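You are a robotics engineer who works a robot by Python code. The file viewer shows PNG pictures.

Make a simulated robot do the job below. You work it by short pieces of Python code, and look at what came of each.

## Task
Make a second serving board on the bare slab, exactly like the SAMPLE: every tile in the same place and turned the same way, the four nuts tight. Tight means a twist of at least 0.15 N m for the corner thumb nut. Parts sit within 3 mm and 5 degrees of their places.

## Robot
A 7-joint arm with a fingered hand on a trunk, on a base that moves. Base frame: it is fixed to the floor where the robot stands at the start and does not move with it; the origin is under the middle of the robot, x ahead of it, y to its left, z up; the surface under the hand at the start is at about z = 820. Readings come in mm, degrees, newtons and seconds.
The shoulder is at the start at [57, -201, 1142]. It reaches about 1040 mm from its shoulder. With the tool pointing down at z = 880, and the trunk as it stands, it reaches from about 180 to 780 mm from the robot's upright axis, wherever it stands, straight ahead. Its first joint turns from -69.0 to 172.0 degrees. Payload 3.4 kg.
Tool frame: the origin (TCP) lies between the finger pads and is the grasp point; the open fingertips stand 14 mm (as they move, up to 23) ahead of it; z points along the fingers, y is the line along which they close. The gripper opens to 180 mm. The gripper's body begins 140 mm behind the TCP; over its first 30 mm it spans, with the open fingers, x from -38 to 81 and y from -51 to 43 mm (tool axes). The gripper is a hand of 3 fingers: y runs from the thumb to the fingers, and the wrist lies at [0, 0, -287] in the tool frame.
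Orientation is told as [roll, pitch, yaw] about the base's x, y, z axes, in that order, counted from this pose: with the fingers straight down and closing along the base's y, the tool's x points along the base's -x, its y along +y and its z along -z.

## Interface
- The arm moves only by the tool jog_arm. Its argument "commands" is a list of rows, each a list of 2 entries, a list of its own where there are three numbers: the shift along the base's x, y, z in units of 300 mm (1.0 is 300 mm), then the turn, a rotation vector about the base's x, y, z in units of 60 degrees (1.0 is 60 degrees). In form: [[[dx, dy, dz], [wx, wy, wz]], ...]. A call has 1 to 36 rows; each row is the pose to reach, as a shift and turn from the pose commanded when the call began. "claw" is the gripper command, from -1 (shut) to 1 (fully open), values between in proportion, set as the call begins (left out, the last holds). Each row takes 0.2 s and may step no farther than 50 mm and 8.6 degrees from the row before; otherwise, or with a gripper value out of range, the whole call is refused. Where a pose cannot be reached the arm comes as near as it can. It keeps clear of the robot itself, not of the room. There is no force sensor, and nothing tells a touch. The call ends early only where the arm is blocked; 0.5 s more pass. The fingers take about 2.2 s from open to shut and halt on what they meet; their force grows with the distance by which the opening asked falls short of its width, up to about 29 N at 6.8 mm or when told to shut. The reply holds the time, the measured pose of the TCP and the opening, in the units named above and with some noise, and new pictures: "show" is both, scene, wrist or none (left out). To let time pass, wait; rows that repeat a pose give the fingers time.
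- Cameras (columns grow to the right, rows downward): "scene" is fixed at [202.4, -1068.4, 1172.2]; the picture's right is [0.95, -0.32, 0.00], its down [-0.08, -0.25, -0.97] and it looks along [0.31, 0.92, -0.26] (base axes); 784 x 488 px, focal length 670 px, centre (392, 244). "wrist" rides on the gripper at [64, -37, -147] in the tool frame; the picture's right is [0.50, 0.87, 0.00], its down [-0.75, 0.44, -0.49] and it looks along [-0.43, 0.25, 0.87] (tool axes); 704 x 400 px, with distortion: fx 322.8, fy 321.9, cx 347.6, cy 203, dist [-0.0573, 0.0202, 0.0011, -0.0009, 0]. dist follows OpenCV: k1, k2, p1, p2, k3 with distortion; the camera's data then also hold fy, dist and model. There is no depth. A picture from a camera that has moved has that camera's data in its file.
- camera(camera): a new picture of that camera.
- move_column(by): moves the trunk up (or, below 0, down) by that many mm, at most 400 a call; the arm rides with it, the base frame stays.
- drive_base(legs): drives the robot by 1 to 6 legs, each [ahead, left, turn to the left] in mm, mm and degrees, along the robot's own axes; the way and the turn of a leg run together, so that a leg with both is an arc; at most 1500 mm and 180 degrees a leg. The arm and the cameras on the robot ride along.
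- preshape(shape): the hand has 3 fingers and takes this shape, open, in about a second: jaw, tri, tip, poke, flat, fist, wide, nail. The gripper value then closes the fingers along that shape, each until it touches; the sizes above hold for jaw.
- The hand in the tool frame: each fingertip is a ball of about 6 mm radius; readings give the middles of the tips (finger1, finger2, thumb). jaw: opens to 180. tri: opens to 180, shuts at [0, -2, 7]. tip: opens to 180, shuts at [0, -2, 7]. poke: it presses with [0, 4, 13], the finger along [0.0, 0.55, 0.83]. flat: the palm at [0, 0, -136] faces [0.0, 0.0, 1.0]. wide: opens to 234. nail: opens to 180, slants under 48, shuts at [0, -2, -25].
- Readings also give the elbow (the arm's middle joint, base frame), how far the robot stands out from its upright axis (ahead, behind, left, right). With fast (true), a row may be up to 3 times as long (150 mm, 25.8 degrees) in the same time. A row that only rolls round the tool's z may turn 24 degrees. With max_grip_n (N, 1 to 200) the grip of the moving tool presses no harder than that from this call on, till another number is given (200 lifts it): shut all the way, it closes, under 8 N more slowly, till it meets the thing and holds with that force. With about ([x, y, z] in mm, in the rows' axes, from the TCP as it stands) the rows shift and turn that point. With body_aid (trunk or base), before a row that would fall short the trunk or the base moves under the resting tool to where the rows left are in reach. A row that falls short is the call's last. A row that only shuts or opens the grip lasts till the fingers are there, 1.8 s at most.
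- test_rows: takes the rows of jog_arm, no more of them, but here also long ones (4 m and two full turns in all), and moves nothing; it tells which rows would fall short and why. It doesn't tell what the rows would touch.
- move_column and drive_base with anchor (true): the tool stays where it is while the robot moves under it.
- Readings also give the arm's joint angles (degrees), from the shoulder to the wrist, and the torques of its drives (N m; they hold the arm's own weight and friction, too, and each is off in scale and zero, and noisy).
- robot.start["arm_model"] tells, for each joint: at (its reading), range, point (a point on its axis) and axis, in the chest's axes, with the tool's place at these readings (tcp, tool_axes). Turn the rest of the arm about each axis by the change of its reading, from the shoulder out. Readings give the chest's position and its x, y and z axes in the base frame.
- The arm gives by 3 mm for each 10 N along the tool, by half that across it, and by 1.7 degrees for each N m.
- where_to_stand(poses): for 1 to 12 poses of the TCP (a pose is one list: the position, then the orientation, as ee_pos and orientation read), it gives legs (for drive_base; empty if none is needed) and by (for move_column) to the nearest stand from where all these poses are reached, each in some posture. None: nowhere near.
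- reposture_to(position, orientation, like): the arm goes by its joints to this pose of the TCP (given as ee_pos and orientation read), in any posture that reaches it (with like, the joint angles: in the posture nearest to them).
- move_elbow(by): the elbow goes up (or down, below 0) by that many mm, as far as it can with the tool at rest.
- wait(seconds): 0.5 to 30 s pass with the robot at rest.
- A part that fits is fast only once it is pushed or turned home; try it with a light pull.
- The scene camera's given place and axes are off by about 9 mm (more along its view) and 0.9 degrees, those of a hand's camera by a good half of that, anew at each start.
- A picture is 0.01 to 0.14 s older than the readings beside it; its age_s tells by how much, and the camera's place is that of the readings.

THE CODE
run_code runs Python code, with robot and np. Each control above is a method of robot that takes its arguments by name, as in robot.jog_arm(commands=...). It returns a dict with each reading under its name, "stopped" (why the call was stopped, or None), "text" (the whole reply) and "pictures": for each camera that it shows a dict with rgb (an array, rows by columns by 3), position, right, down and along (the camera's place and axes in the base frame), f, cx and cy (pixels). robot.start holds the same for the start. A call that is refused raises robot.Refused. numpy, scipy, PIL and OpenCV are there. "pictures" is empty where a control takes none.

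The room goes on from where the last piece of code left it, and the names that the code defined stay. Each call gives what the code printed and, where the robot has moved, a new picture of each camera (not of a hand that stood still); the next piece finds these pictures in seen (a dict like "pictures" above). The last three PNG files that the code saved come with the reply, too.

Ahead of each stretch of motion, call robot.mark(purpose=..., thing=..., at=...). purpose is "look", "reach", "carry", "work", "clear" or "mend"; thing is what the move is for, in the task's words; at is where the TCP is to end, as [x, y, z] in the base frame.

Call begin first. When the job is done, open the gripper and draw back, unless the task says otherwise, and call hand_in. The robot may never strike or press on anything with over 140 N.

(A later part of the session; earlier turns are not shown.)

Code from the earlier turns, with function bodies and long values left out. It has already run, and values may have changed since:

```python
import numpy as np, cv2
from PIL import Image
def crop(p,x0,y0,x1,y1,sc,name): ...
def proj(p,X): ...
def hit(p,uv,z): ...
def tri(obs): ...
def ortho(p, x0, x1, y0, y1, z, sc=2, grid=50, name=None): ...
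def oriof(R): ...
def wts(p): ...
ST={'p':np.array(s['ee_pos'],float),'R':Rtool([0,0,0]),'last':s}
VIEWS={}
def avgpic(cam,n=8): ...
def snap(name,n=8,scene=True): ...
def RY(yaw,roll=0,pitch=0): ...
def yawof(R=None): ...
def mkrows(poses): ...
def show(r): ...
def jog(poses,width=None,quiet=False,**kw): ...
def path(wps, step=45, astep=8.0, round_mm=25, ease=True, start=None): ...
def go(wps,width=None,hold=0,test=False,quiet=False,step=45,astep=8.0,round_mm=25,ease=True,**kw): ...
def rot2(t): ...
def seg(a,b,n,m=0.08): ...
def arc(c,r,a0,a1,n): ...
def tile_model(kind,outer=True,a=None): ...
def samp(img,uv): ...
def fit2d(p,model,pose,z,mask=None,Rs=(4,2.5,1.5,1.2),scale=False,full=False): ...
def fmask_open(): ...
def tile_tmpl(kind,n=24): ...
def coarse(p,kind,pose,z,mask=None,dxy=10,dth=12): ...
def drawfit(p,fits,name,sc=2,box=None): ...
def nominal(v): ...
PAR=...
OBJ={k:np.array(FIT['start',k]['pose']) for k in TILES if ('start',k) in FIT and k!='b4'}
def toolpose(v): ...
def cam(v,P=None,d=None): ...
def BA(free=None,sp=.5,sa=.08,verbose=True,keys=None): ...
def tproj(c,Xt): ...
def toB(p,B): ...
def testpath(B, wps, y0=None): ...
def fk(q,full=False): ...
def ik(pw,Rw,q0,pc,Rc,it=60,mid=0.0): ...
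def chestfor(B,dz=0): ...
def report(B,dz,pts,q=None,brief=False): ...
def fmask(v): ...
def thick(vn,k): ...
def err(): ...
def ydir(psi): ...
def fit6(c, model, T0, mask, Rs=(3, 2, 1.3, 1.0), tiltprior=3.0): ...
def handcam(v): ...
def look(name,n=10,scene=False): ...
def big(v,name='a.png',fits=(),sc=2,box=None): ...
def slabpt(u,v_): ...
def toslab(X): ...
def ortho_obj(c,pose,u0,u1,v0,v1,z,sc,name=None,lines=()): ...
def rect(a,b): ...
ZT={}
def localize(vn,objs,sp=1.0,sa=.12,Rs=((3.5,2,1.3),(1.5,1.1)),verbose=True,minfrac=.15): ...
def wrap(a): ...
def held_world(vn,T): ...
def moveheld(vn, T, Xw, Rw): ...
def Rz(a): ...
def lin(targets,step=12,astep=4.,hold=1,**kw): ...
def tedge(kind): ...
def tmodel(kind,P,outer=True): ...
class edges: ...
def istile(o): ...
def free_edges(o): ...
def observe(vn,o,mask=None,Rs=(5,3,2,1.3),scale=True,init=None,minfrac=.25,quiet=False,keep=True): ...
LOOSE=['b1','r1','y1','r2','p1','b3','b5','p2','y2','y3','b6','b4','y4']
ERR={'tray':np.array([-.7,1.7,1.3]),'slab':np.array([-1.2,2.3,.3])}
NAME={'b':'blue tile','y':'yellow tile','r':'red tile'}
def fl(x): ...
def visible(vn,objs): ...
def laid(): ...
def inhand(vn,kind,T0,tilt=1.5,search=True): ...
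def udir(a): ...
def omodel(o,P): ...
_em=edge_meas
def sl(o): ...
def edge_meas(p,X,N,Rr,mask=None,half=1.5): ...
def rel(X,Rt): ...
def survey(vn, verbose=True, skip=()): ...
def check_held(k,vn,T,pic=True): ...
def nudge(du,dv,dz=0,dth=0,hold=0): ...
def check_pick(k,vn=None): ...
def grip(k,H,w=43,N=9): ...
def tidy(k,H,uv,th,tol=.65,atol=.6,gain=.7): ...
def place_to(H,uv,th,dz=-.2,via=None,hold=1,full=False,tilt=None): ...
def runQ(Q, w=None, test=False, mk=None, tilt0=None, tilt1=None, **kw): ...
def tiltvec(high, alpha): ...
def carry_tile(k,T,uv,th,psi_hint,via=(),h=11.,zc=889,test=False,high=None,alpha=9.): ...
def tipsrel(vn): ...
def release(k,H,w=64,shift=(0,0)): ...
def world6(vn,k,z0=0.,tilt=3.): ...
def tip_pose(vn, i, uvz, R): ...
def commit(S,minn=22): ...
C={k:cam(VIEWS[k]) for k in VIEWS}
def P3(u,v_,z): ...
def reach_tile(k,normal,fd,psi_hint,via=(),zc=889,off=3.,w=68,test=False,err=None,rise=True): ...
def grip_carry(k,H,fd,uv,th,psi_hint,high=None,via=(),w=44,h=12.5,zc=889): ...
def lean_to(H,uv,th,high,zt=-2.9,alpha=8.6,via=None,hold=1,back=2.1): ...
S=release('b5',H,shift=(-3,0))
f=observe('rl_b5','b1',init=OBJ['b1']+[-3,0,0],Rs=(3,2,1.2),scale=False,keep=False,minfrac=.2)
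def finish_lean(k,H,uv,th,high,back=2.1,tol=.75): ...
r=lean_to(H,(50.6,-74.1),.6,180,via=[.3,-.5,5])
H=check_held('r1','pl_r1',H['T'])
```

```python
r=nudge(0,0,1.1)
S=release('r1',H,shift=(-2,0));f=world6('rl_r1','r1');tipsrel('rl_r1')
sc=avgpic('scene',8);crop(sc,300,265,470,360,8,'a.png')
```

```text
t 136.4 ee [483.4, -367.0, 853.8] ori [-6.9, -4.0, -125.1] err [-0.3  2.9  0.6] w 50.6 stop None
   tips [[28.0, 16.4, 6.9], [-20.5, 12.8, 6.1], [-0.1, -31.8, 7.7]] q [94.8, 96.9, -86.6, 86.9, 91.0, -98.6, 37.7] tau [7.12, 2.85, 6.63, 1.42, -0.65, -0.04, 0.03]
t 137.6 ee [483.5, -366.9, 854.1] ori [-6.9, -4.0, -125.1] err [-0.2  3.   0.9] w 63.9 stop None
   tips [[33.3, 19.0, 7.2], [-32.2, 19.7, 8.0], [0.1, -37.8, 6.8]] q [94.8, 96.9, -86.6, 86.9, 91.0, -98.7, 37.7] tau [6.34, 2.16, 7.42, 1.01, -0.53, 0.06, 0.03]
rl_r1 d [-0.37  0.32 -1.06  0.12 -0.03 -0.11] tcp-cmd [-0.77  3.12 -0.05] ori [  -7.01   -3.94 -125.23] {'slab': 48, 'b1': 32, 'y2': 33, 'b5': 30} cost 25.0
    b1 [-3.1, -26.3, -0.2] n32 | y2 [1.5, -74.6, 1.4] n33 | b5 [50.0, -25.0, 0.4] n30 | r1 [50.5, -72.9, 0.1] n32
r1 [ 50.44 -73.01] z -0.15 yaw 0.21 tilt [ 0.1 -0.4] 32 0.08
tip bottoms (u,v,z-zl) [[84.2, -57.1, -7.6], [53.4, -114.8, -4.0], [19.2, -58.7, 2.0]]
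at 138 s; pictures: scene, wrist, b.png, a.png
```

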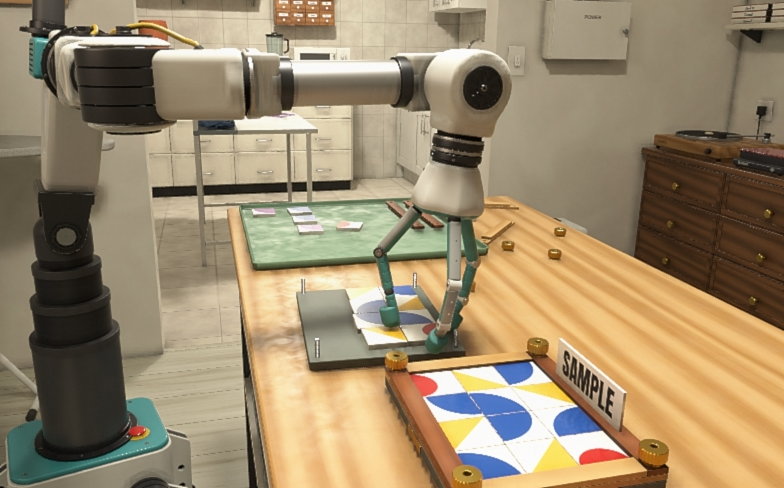

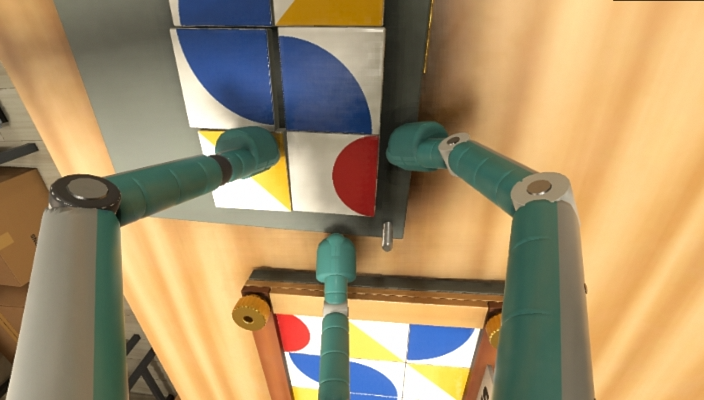

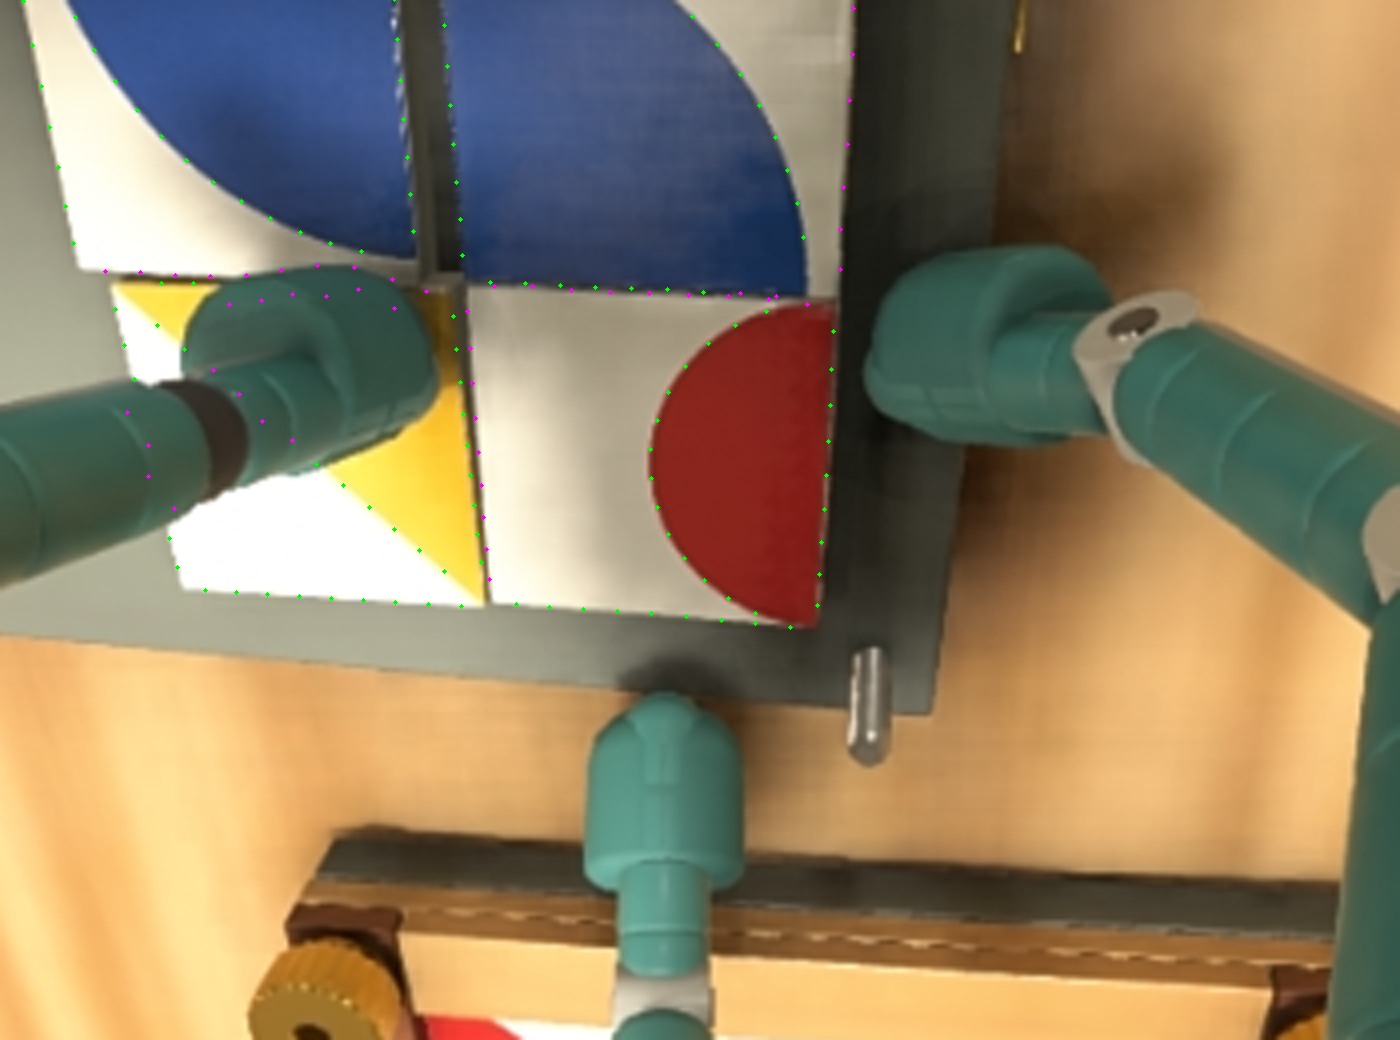

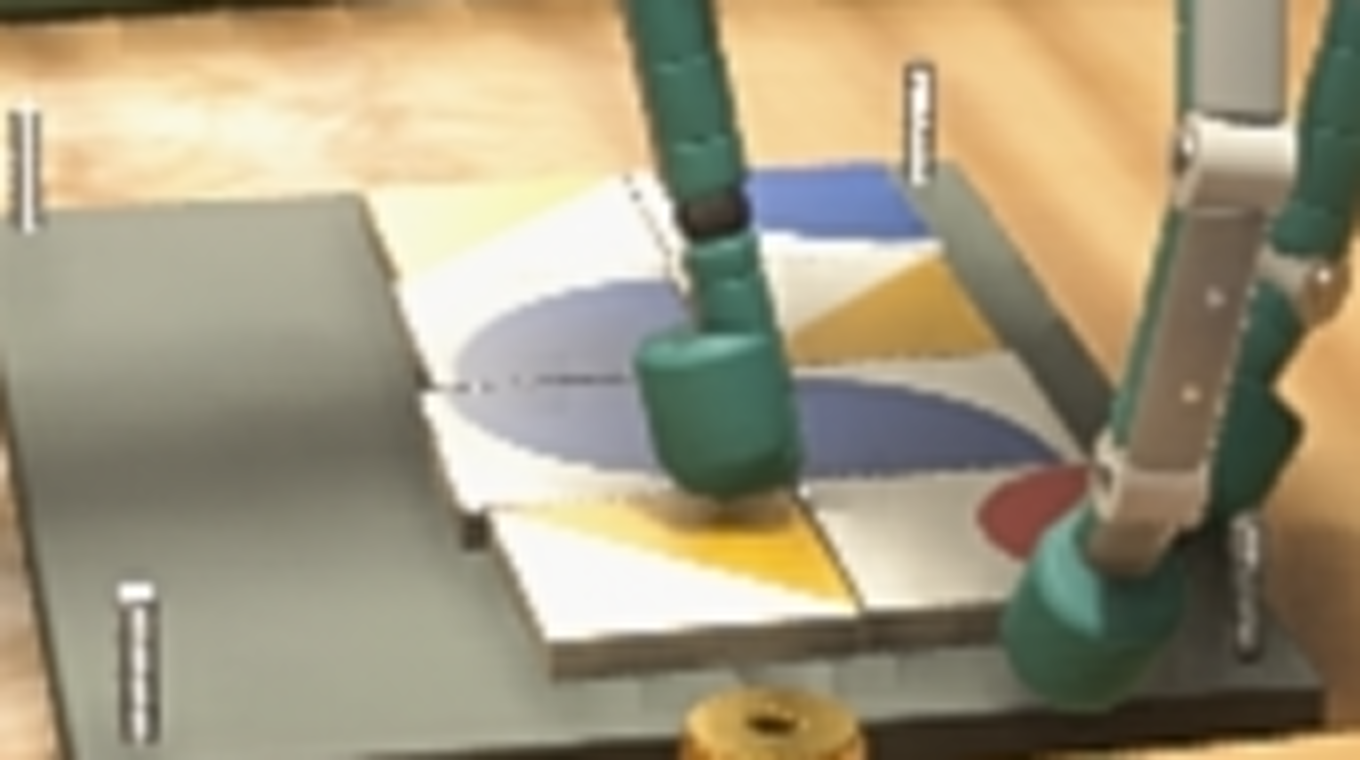

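```python
commit(S,24)
def reach(tg,psi,w,mk,via=(),zc=889,rise=True,test=False,down=(12,5,0,0),astep=7.6,step=45):
    tg=np.array(tg,float);p=ST['p'];y=ST['yaw']
    p0=p+[0,0,22] if rise else p;zc0=max(zc,p0[2]+18);top=tg+[0,0,down[0]+10]
    pts=[np.r_[p[:2],zc0] if rise else p]+[np.r_[q[:2],q[2] if len(q)>2 else zc] for q in via]+[np.r_[tg[:2],max(zc-6,top[2]+8)]]
    Ls=np.r_[0,np.cumsum([np.linalg.norm(pts[i+1]-pts[i]) for i in range(len(pts)-1)])]
    wps=[(q,y+(psi-y)*l/Ls[-1]) for q,l in zip(pts,Ls)][0 if rise else 1:]+[(top,psi)]
    Q=path(wps,round_mm=16,start=(p0,y),astep=astep,step=step)
    pre=[np.r_[p+[0,0,3],y],np.r_[p+[0,0,10],y],np.r_[p0,y]] if rise else np.zeros((0,4))
    Q=np.vstack([pre,Q]+[np.r_[tg+[0,0,d],psi] for d in down])
    return runQ(Q,w,test,mk)
nrm=OBJ['y3'][2]+180;psi=nrm-210
tgy=np.r_[OBJ['y3'][:2]-3.3*udir(nrm),PAR['zt']+4.8]
r=reach(tgy-ERR['tray']+[0,0,24],psi,64,('reach','yellow tile',tgy),down=(5,0,0))
if r:
    v=look('h_y3',10);F=localize('h_y3',['y3'],minfrac=.3);big(v,'a.png',F.values())
```

```text
t 142.9 ee [792.2, 221.2, 858.5] ori [0.0, 0.1, -108.5] err [-1.2  2.7  2.5] w 64.4 stop None
   tips [[33.3, 19.0, 7.2], [-32.3, 19.1, 6.6], [0.1, -37.8, 6.8]] q [98.7, 27.3, -91.0, 62.1, 91.0, -90.0, 65.3] tau [26.63, 1.71, 5.64, 1.39, -0.67, 0.25, 0.07]
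h_y3 d [ 1.24  1.89 -1.6   0.07 -0.01 -0.04] tcp-cmd [0.09 4.68 0.85] ori [-1.0000e-02  2.5000e-01 -1.0853e+02] {'y3': 39} cost 8.9
at 143 s; pictures: scene, wrist, a.png
```

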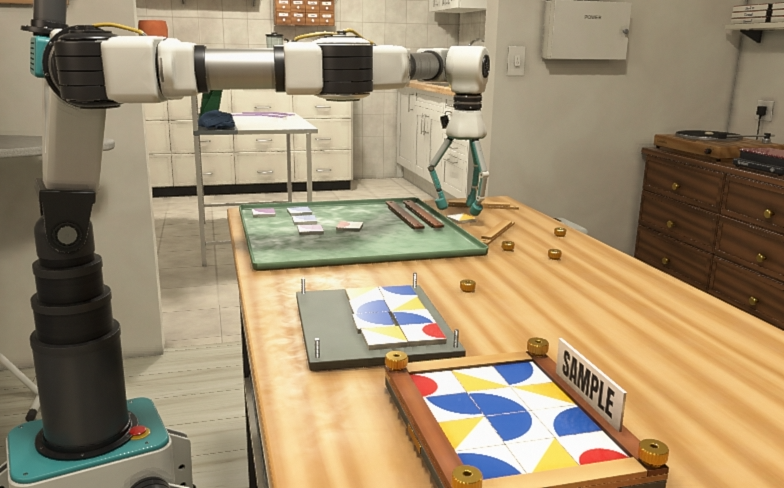

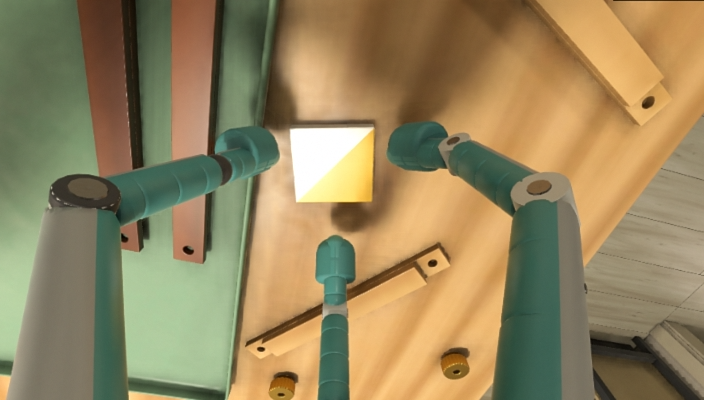

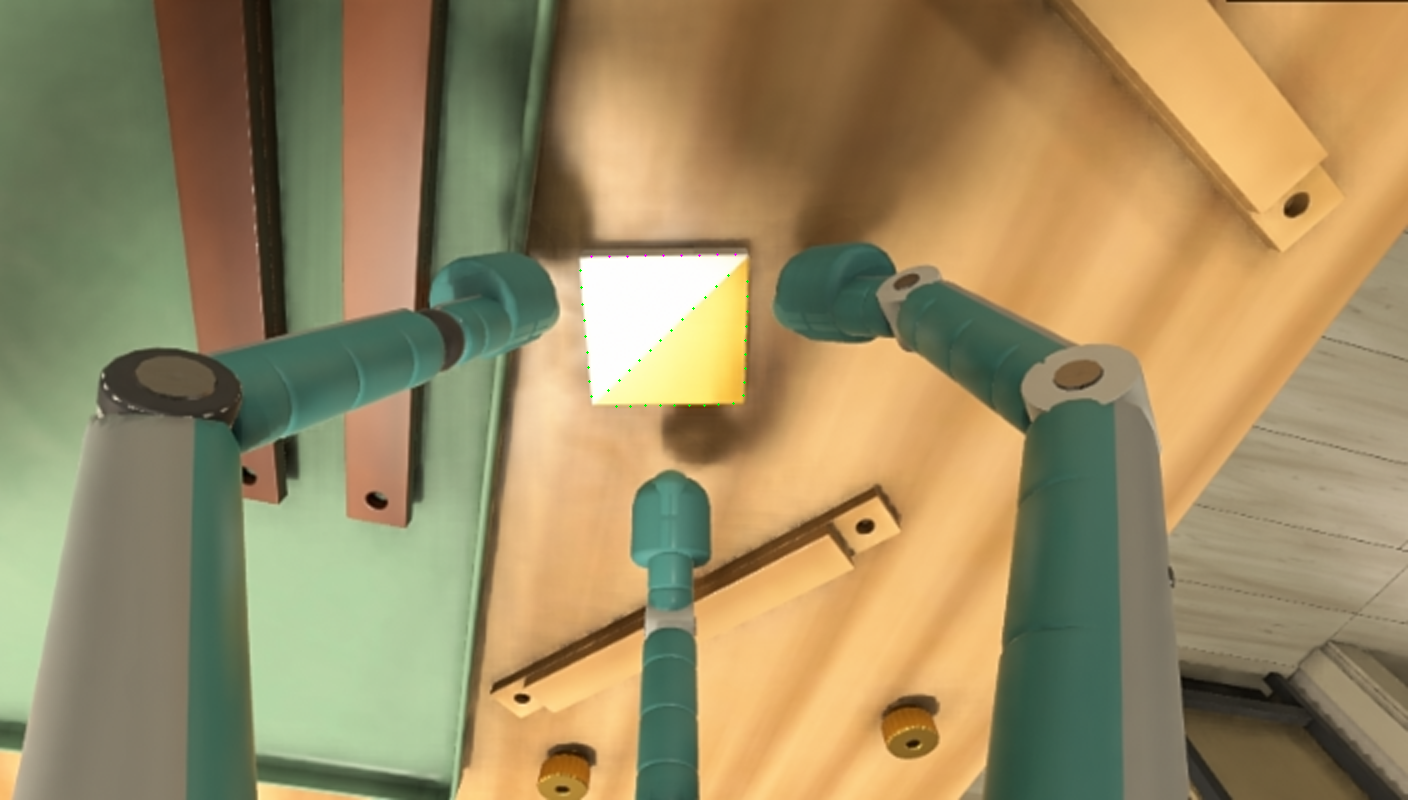

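```python
c=cam(VIEWS['h_y3'])
a=ortho(c,725,830,170,280,837,6,10);b=ortho(c,725,830,170,280,821,6,10);Image.fromarray(np.hstack([a,b])).save('a.png')
print(c['position'],c['tcp'])
C['h_y3']=c;C['B0']=cam(VIEWS['B0']);C['start']=cam(VIEWS['start'])
print('L1 a',tri([(c,(432.3,263)),(C['start'],(316,289.3))]));print('L1 b',tri([(c,(260.5,348.7)),(C['start'],(284.3,220.3)),(C['B0'],(242.5,337.7))]))
print('L2 far',hit(c,(647.7,101.8),826.7),'near',hit(C['start'],(421,303),826.7))
print('n4',tri([(c,(456.3,371.7)),(C['start'],(252,290.3))]));print('n2',tri([(c,(281,394.5)),(C['start'],(250.2,220.3))]))
print('D far',tri([(c,(187.8,249.8)),(C['start'],(354.3,227))]))
crop(VIEWS['h_y3'],610,65,690,135,10,'b.png')
```

```text
[ 783.54581675  298.75445911 1005.53991939] [793.47866134 223.22567279 856.8433382 ]
L1 a (array([875.58444973, 164.161629  , 826.99108884]), [array([0.6, 0.5]), array([ 0.2, -0.2])])
L1 b (array([760.74143822,  44.23800297, 826.56691481]), [array([0.1, 1.5]), array([-0.2,  0.1]), array([ 1. , -1.2])])
L2 far [960.05513834 298.17427311 826.7       ] near [807.9709749  368.35476432 826.7       ]
n4 (array([933.24121067,  55.09713417, 834.20783896]), [array([-0.5, -0.5]), array([-0.1,  0.3])])
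n2 (array([783.91026808,  -6.62283384, 834.04910073]), [array([-0.3, -0.4]), array([-0.2,  0.2])])
D far (array([708.45315692, 151.92557948, 836.01389654]), [array([0.2, 0.2]), array([ 0.1, -0. ])])
at 143 s; pictures: a.png, b.png
```

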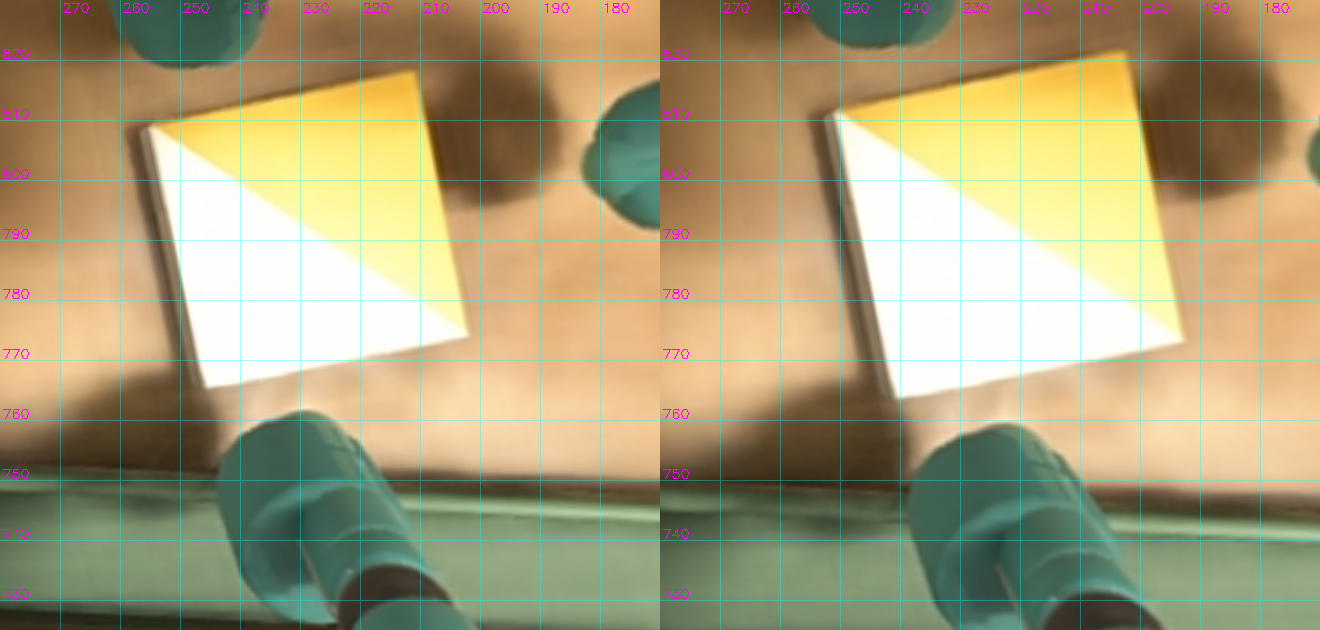

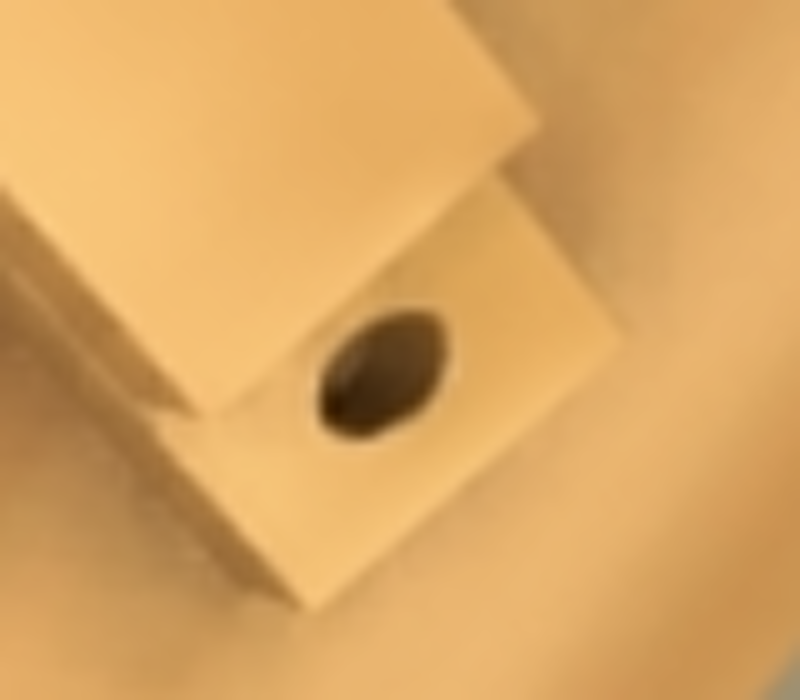

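```python
e=c['tcp']-ST['p'];tg=tgy+np.r_[2.0*udir(nrm-90),0]-e
r=lin([(tg+[0,0,10],ST['R']),(tg+[0,0,4],ST['R']),(tg,ST['R'])],step=8)
H=check_pick('y3')
```

```text
t 144.5 ee [793.8, 219.3, 835.3] ori [0.0, 0.1, -108.5] err [-0.9  2.2  2.6] w 62.3 stop None
   tips [[33.3, 19.0, 7.2], [-32.3, 19.1, 6.6], [-0.1, -37.4, 8.5]] q [96.7, 27.5, -91.1, 62.0, 89.9, -88.3, 65.1] tau [26.84, 1.53, 4.79, 1.27, -0.29, 0.03, 0.01]
pk_y3 d [ 0.38  1.36 -1.75  0.08 -0.02 -0.08] tcp-cmd [-0.62  3.5   0.75] ori [ 2.0000e-02  1.5000e-01 -1.0854e+02] {'y3': 39} cost 10.3
in hand [-3.25, -3.07, -4.85, 30.11, -0.05, -1.15] 39 48 0.1
at 145 s; pictures: scene, wrist
```

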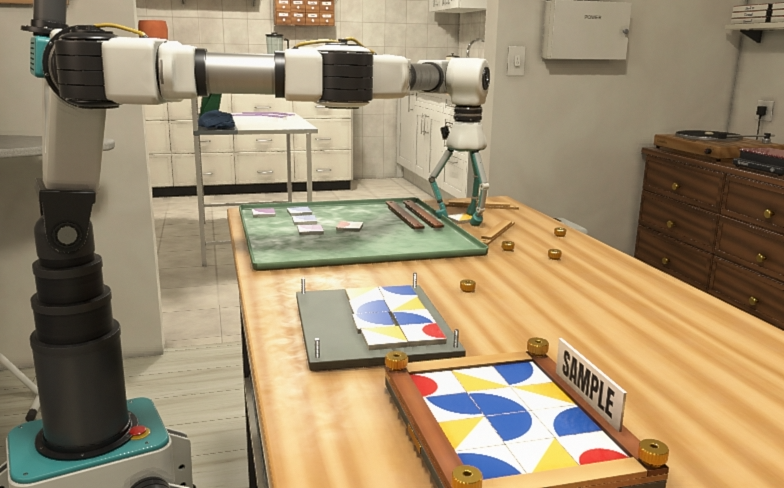

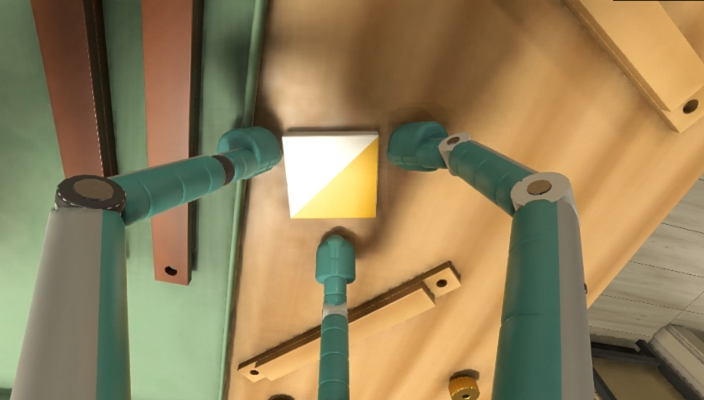

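```python
H=grip_carry('y3',H,210,(-53,-25.6),180,-216,w=46,h=11)
```

```text
t 145.9 ee [793.5, 219.1, 834.9] ori [0.0, 0.1, -108.5] err [-1.2  2.   2.2] w 50.7 stop None
   tips [[28.1, 17.9, 7.3], [-22.0, 13.0, 6.1], [-0.1, -30.2, 5.9]] q [96.7, 27.6, -91.1, 62.1, 89.9, -88.3, 65.1] tau [28.1, 0.84, 4.74, 1.22, -0.68, 0.16, 0.06]
in hand [-2.33, -0.22, -4.53, 27.83, -0.13, -2.51] 33 48 0.08
pad depth [2.  2.4 2.4]
t 151.6 ee [380.3, -303.0, 860.2] ori [0.3, 0.1, 143.2] err [-1.6  2.4  1.8] w 49.8 stop None
   tips [[29.5, 16.9, 6.7], [-22.0, 13.0, 6.1], [0.1, -30.9, 7.0]] q [103.7, 119.2, -91.4, 119.7, 88.7, -95.3, 139.4] tau [-0.61, -1.69, 7.15, 1.49, -0.64, 0.25, 0.04]
hp_y3 d [ 0.81  0.03 -1.06  0.16  0.03 -0.  ] tcp-cmd [-0.82  2.25  0.61] ori [ 2.0000e-01 -3.0000e-02  1.4323e+02] {'slab': 56, 'b2': 31, 'b1': 26, 'y2': 42, 'y4': 30} cost 44.9
    b2 [-0.3, 22.9, -0.1] n31 | b1 [-3.2, -26.3, -0.1] n26 | y2 [1.4, -74.6, 1.5] n43 | y4 [0.7, 71.1, 0.5] n30
in hand [-3.41, -1.22, -4.03, 30.37, 0.36, -0.04] 30 48 0.06
held at [ -52.09  -26.19   11.97 -179.83] tilt [0.39 0.41]
tip bottoms (u,v,z-zl) [[-38.7, -55.0, 3.4], [-81.2, -25.7, 4.0], [-40.0, 1.1, 2.9]]
at 152 s; pictures: scene, wrist, a.png
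```

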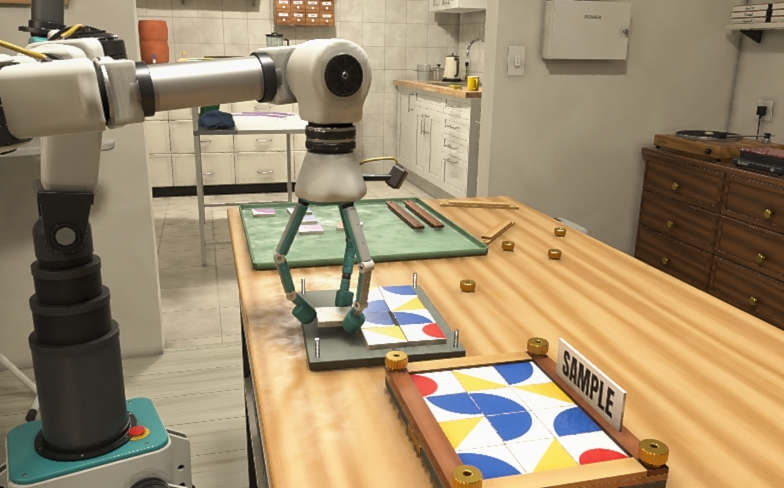

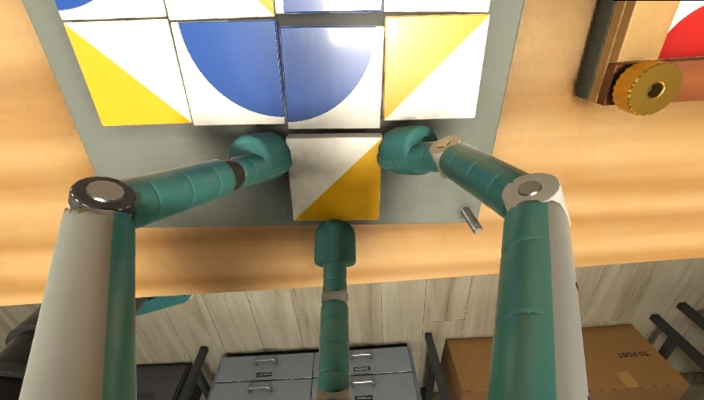

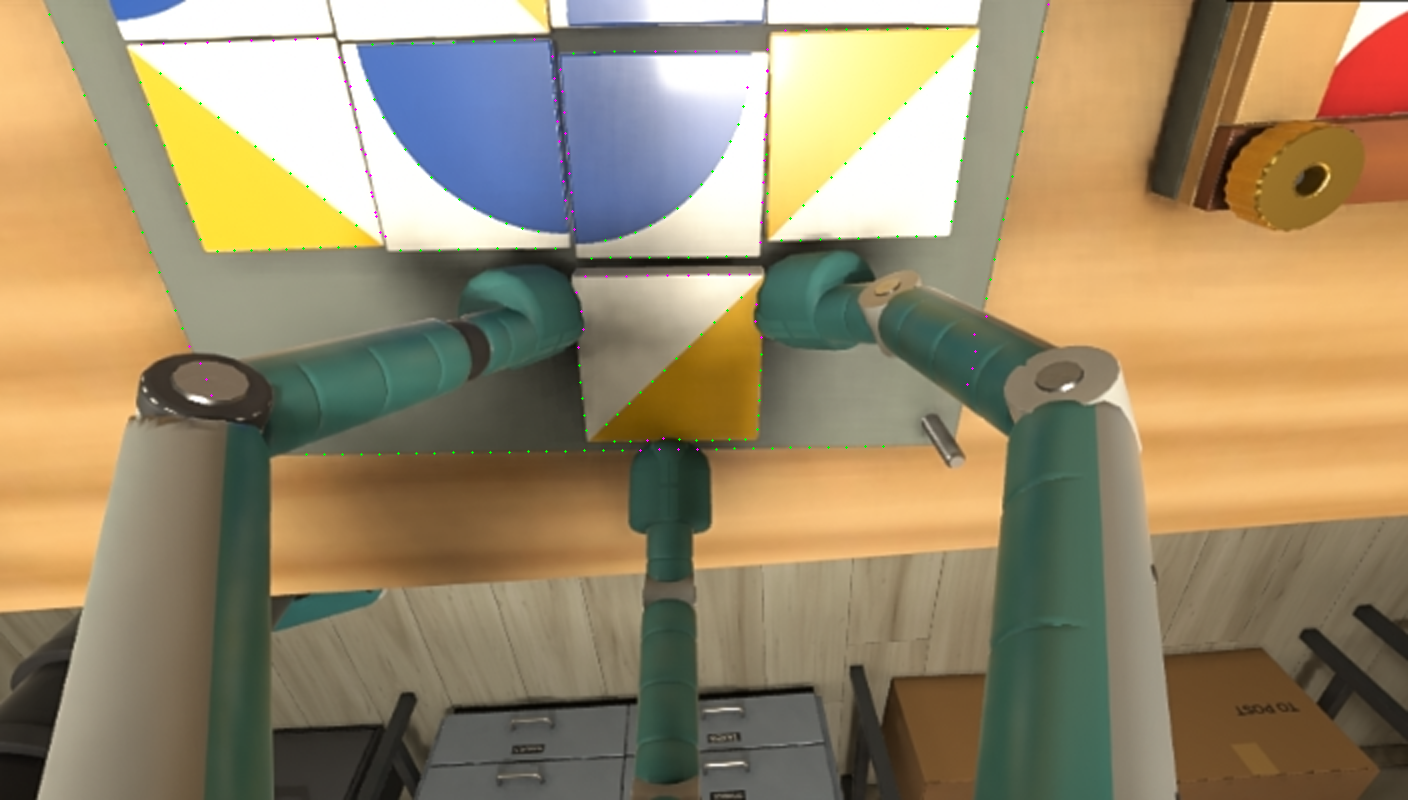

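```python
import inspect
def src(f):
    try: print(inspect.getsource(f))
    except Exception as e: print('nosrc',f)
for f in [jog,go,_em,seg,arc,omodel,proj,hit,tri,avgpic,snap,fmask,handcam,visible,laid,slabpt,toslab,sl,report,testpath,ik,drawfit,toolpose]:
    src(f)
print(PAR); print({k:np.round(v,1).tolist() for k,v in OBJ.items()}); print(LOOSE, ZT, ERR)
```

```text
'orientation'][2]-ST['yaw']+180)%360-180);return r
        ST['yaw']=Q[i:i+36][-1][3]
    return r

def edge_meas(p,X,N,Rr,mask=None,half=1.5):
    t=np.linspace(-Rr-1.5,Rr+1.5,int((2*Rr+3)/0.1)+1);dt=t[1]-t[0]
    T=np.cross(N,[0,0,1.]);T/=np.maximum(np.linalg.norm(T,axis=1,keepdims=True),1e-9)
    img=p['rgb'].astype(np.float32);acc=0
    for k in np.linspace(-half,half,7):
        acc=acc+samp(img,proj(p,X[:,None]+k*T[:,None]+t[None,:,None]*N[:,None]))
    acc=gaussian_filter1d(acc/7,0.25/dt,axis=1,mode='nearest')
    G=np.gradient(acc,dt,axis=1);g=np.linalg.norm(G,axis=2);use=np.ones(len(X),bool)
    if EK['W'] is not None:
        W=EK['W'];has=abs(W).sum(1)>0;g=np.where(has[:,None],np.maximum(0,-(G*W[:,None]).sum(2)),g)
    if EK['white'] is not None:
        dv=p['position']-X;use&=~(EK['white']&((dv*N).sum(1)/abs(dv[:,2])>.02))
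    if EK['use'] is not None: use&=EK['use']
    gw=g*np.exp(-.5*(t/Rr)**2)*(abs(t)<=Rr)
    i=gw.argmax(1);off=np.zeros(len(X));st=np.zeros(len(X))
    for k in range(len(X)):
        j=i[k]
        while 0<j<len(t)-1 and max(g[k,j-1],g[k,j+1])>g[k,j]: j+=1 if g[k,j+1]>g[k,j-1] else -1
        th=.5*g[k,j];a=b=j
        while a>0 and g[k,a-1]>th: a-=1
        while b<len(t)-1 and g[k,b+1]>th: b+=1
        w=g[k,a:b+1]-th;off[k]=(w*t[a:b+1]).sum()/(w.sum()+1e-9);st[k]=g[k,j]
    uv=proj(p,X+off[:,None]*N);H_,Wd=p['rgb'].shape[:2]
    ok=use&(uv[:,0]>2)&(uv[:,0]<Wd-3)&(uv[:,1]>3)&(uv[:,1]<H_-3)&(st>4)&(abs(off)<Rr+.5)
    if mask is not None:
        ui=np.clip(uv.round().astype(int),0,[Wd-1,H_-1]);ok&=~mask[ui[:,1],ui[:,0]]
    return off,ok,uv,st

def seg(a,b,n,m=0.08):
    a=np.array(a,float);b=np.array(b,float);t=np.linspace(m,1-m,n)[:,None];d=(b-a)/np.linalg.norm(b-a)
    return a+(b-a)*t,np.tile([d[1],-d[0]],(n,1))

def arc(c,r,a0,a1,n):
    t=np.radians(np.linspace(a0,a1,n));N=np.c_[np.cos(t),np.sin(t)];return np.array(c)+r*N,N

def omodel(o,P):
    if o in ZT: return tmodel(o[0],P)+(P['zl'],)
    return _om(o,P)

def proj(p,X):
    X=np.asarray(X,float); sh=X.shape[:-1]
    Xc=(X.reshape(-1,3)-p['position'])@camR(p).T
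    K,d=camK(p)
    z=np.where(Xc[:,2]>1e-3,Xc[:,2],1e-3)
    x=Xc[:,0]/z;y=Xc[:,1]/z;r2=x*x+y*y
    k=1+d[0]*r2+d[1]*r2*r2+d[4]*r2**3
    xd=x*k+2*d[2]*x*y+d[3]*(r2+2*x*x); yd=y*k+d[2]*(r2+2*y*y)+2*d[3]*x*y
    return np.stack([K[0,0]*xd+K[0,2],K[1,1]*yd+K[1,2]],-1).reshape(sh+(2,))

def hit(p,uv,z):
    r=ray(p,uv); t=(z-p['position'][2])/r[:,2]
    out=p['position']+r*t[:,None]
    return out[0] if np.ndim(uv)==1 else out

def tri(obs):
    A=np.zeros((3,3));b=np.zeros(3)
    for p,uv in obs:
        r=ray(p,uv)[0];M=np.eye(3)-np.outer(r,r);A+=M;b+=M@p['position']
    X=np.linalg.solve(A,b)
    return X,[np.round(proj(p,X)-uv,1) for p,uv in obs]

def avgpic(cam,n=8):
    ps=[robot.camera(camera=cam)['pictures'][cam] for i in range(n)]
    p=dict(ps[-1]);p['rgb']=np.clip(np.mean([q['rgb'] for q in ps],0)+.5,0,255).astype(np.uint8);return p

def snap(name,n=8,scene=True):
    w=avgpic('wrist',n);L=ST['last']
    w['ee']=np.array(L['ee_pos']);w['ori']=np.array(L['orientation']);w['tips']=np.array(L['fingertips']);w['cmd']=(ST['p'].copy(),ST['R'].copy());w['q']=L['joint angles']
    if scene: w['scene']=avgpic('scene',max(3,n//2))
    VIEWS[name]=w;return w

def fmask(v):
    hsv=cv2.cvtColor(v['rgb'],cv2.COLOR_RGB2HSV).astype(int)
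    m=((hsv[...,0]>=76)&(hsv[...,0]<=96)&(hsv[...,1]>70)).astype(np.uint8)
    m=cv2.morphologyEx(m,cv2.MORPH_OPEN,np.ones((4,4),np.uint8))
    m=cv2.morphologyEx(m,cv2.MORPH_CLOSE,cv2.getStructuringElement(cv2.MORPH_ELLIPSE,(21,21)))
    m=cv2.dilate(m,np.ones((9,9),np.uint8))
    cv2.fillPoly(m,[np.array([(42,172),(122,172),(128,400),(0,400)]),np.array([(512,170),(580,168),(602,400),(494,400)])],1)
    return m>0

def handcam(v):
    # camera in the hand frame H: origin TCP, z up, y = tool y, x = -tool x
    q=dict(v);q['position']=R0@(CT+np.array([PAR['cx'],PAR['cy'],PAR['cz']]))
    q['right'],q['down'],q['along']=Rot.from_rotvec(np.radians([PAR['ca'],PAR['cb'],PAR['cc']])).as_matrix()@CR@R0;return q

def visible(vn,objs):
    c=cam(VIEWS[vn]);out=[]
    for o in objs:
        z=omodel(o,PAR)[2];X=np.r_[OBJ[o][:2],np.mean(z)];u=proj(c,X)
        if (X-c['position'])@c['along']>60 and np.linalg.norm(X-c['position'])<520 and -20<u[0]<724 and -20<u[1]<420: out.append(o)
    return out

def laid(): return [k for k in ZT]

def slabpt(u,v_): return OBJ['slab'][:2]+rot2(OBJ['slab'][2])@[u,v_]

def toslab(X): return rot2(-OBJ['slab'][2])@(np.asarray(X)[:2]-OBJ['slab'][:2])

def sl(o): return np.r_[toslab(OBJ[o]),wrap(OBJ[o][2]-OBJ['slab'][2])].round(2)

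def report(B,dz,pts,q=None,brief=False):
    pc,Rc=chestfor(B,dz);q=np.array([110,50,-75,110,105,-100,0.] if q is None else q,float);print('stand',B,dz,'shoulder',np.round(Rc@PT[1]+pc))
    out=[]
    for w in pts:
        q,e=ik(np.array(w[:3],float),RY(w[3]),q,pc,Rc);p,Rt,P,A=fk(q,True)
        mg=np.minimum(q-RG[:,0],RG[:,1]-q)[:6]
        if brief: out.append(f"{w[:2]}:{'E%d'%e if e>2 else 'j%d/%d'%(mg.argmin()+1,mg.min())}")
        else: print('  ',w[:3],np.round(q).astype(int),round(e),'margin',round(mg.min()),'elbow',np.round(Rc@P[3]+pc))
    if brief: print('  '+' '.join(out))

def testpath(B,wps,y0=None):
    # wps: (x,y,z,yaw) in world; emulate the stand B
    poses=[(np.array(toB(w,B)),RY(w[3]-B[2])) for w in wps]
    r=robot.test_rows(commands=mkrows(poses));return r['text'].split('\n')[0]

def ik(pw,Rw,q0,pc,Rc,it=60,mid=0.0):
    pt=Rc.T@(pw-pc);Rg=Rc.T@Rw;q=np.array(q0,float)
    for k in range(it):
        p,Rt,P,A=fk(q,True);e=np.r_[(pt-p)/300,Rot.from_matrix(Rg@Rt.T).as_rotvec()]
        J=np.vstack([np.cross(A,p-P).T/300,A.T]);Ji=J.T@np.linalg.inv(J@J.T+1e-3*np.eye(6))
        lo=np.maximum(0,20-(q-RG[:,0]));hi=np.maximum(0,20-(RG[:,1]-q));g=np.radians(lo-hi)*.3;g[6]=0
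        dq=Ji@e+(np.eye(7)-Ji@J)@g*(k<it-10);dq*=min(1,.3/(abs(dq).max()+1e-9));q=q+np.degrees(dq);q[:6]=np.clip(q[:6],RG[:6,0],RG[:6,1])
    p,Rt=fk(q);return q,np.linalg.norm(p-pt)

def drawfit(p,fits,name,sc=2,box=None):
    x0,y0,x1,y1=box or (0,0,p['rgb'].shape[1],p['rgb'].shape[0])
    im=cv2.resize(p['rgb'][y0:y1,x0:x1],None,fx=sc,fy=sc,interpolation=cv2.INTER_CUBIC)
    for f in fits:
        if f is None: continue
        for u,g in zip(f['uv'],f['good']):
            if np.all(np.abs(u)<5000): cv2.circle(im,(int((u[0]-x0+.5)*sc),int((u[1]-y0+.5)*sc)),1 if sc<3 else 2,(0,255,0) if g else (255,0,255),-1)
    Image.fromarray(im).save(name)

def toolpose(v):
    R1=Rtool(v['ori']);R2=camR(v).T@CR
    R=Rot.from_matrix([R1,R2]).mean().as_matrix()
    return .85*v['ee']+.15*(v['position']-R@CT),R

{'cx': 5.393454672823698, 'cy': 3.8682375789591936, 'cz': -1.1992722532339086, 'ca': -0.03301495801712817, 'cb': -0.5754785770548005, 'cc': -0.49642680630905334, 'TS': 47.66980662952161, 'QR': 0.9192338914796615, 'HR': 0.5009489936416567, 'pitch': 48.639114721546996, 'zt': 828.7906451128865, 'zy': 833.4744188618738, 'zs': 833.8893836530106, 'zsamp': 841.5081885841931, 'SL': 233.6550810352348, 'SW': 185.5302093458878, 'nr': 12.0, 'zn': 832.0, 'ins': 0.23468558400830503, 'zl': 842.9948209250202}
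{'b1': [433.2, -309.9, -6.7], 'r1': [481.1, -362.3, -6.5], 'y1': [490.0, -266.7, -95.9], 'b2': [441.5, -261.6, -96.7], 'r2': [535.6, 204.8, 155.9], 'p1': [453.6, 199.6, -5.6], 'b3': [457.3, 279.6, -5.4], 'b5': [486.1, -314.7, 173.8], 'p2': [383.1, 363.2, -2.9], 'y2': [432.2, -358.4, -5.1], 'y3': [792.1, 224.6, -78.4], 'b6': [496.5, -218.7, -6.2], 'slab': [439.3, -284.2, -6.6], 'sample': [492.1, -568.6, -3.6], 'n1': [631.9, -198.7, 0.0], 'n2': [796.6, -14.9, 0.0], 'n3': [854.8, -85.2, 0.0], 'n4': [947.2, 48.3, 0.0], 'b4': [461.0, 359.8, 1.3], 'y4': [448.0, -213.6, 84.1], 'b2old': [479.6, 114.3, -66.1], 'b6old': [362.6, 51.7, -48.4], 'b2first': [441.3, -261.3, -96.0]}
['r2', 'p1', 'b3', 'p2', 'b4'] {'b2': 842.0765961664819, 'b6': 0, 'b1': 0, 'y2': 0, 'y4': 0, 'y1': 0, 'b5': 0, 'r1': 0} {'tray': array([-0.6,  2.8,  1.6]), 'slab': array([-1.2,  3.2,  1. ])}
at 152 s; pictures: none, as the robot has not moved
```

```python
H=check_held('y3','hp_y3b',H['T']);tipsrel('hp_y3b')
c=cam(VIEWS['hp_y3b'])
ortho_obj(c,OBJ['slab'],-130,130,-150,150,843,3,'b.png');
print(list(VIEWS.keys()))
```

```text
hp_y3b d [ 0.81  0.03 -1.06  0.16  0.03  0.  ] tcp-cmd [-0.82  2.25  0.62] ori [ 2.1000e-01 -3.0000e-02  1.4324e+02] {'slab': 56, 'b2': 31, 'b1': 26, 'y2': 42, 'y4': 30} cost 46.1
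    b2 [-0.3, 22.9, -0.1] n31 | b1 [-3.2, -26.3, -0.1] n26 | y2 [1.4, -74.6, 1.5] n43 | y4 [0.7, 71.1, 0.5] n30
in hand [-3.41, -1.23, -4.02, 30.39, 0.4, 0.01] 30 48 0.06
held at [ -52.08  -26.19   11.98 -179.81] tilt [0.38 0.47]
tip bottoms (u,v,z-zl) [[-38.7, -55.0, 3.4], [-81.2, -25.7, 4.0], [-40.0, 1.1, 2.9]]
['start', 'slab0', 'sample0', 'h_b2', 't_b2', 'g_b2', 'hp_1', 'pl_1', 'pl_1b', 'rl_1', 'pk_b6', 'g_b6', 'g_b6b', 'l_b6', 'm_b6', 'pk_b6b', 'hp_2', 'pl_2', 'rl_b6', 'pk_b1', 'g_b1', 'hp_3', 'pl_3', 'pl_3b', 'rl_b1', 'pk_y2', 'g_y2', 'hp_4', 'pl_4', 'rl_y2', 'pk_y4', 'g_y4', 'hp_5', 'pl_5', 'pl_5b', 'rl_y4', 'pr_y4', 'pk_y1', 'g_y1', 'hp_6', 'pl_6', 'rl_y1', 'B0', 'pk_b5', 'g_b5', 'hp_b5', 'pl_b5', 'rl_b5', 'pk_r1', 'g_r1', 'hp_r1', 'pl_r1', 'rl_r1', 'h_y3', 'pk_y3', 'g_y3', 'hp_y3', 'hp_y3b']
at 152 s; pictures: a.png, b.png
```

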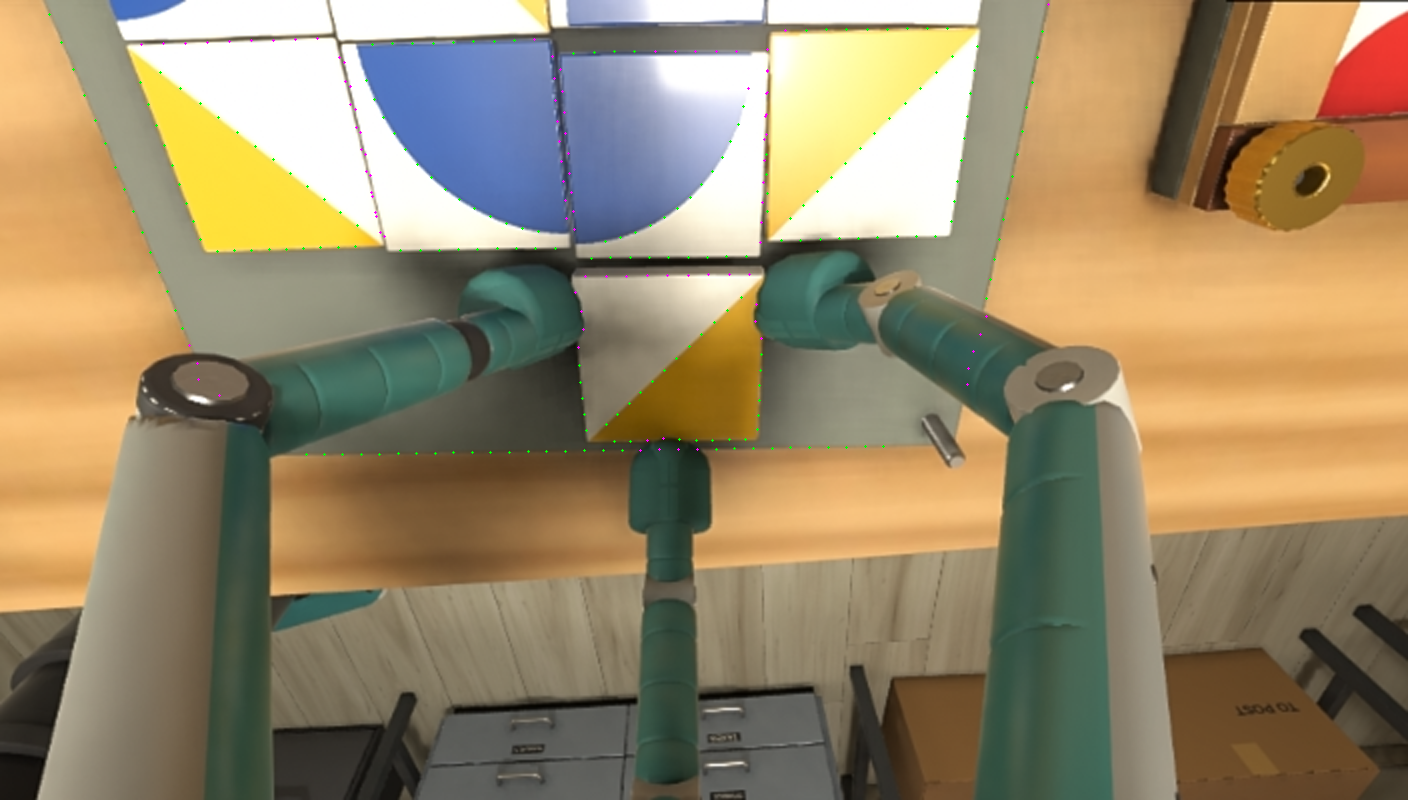

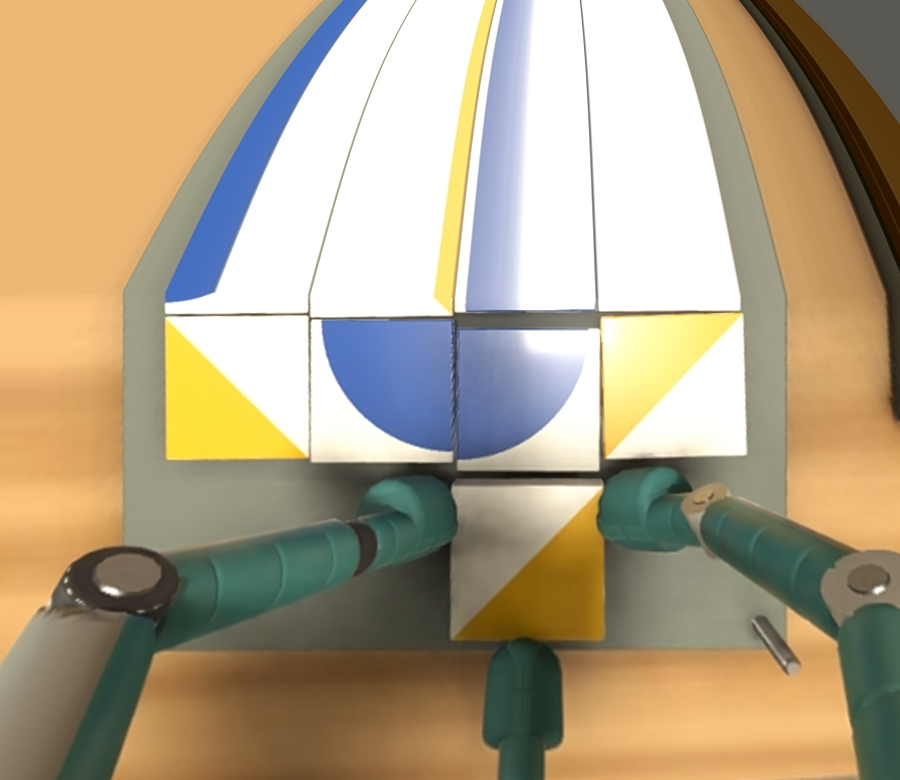

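```python
robot.mark(purpose='carry',thing=NAME['y'],at=fl(ST['p']+[4,0,-11]))
X,Rt=held_world(H['vn'],H['T'])
Rw=Rz(wrap(OBJ['slab'][2]+180-np.degrees(np.arctan2(Rt[1,0],Rt[0,0]))))@Rt
tg=[moveheld(H['vn'],H['T'],np.r_[slabpt(q[0],q[1]),PAR['zl']+q[2]],Rw) for q in [(-52.6,-26.0,6),(-52.6,-25.8,1.6),(-50.3,-25.7,1.3),(-48.0,-25.6,1.2)]]
r=lin(tg,step=6,hold=1)
H=check_held('y3','pl_y3',H['T']);tipsrel('pl_y3')
```

```text
t 153.0 ee [385.5, -304.3, 848.5] ori [0.5, 0.1, 143.3] err [-0.5  1.   0.9] w 49.8 stop None
   tips [[29.5, 16.9, 6.7], [-22.0, 13.0, 6.1], [0.1, -30.9, 7.0]] q [103.1, 118.6, -92.8, 119.1, 88.0, -93.5, 139.4] tau [-0.86, -1.53, 7.0, 1.54, -0.7, 0.39, -0.01]
pl_y3 d [-0.47  0.37 -0.38  0.35 -0.21 -0.12] tcp-cmd [-1.01  1.25  0.67] ori [ 4.0000e-02 -1.0000e-02  1.4315e+02] {'slab': 55, 'b2': 26, 'b1': 27, 'y2': 38, 'y4': 30} cost 796.8
    b2 [-0.5, 22.7, -0.2] n26 | b1 [-0.5, -25.9, -0.9] n28 | y2 [1.2, -74.7, 1.4] n38 | y4 [0.6, 71.0, 0.5] n30
in hand [-3.41, -1.22, -3.99, 30.4, 0.48, -0.06] 30 48 0.07
held at [ -48.08  -26.6     1.29 -179.89] tilt [0.37 0.38]
tip bottoms (u,v,z-zl) [[-34.7, -55.4, -7.4], [-77.2, -26.1, -6.8], [-36.0, 0.7, -7.7]]
at 153 s; pictures: scene, wrist, a.png
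```

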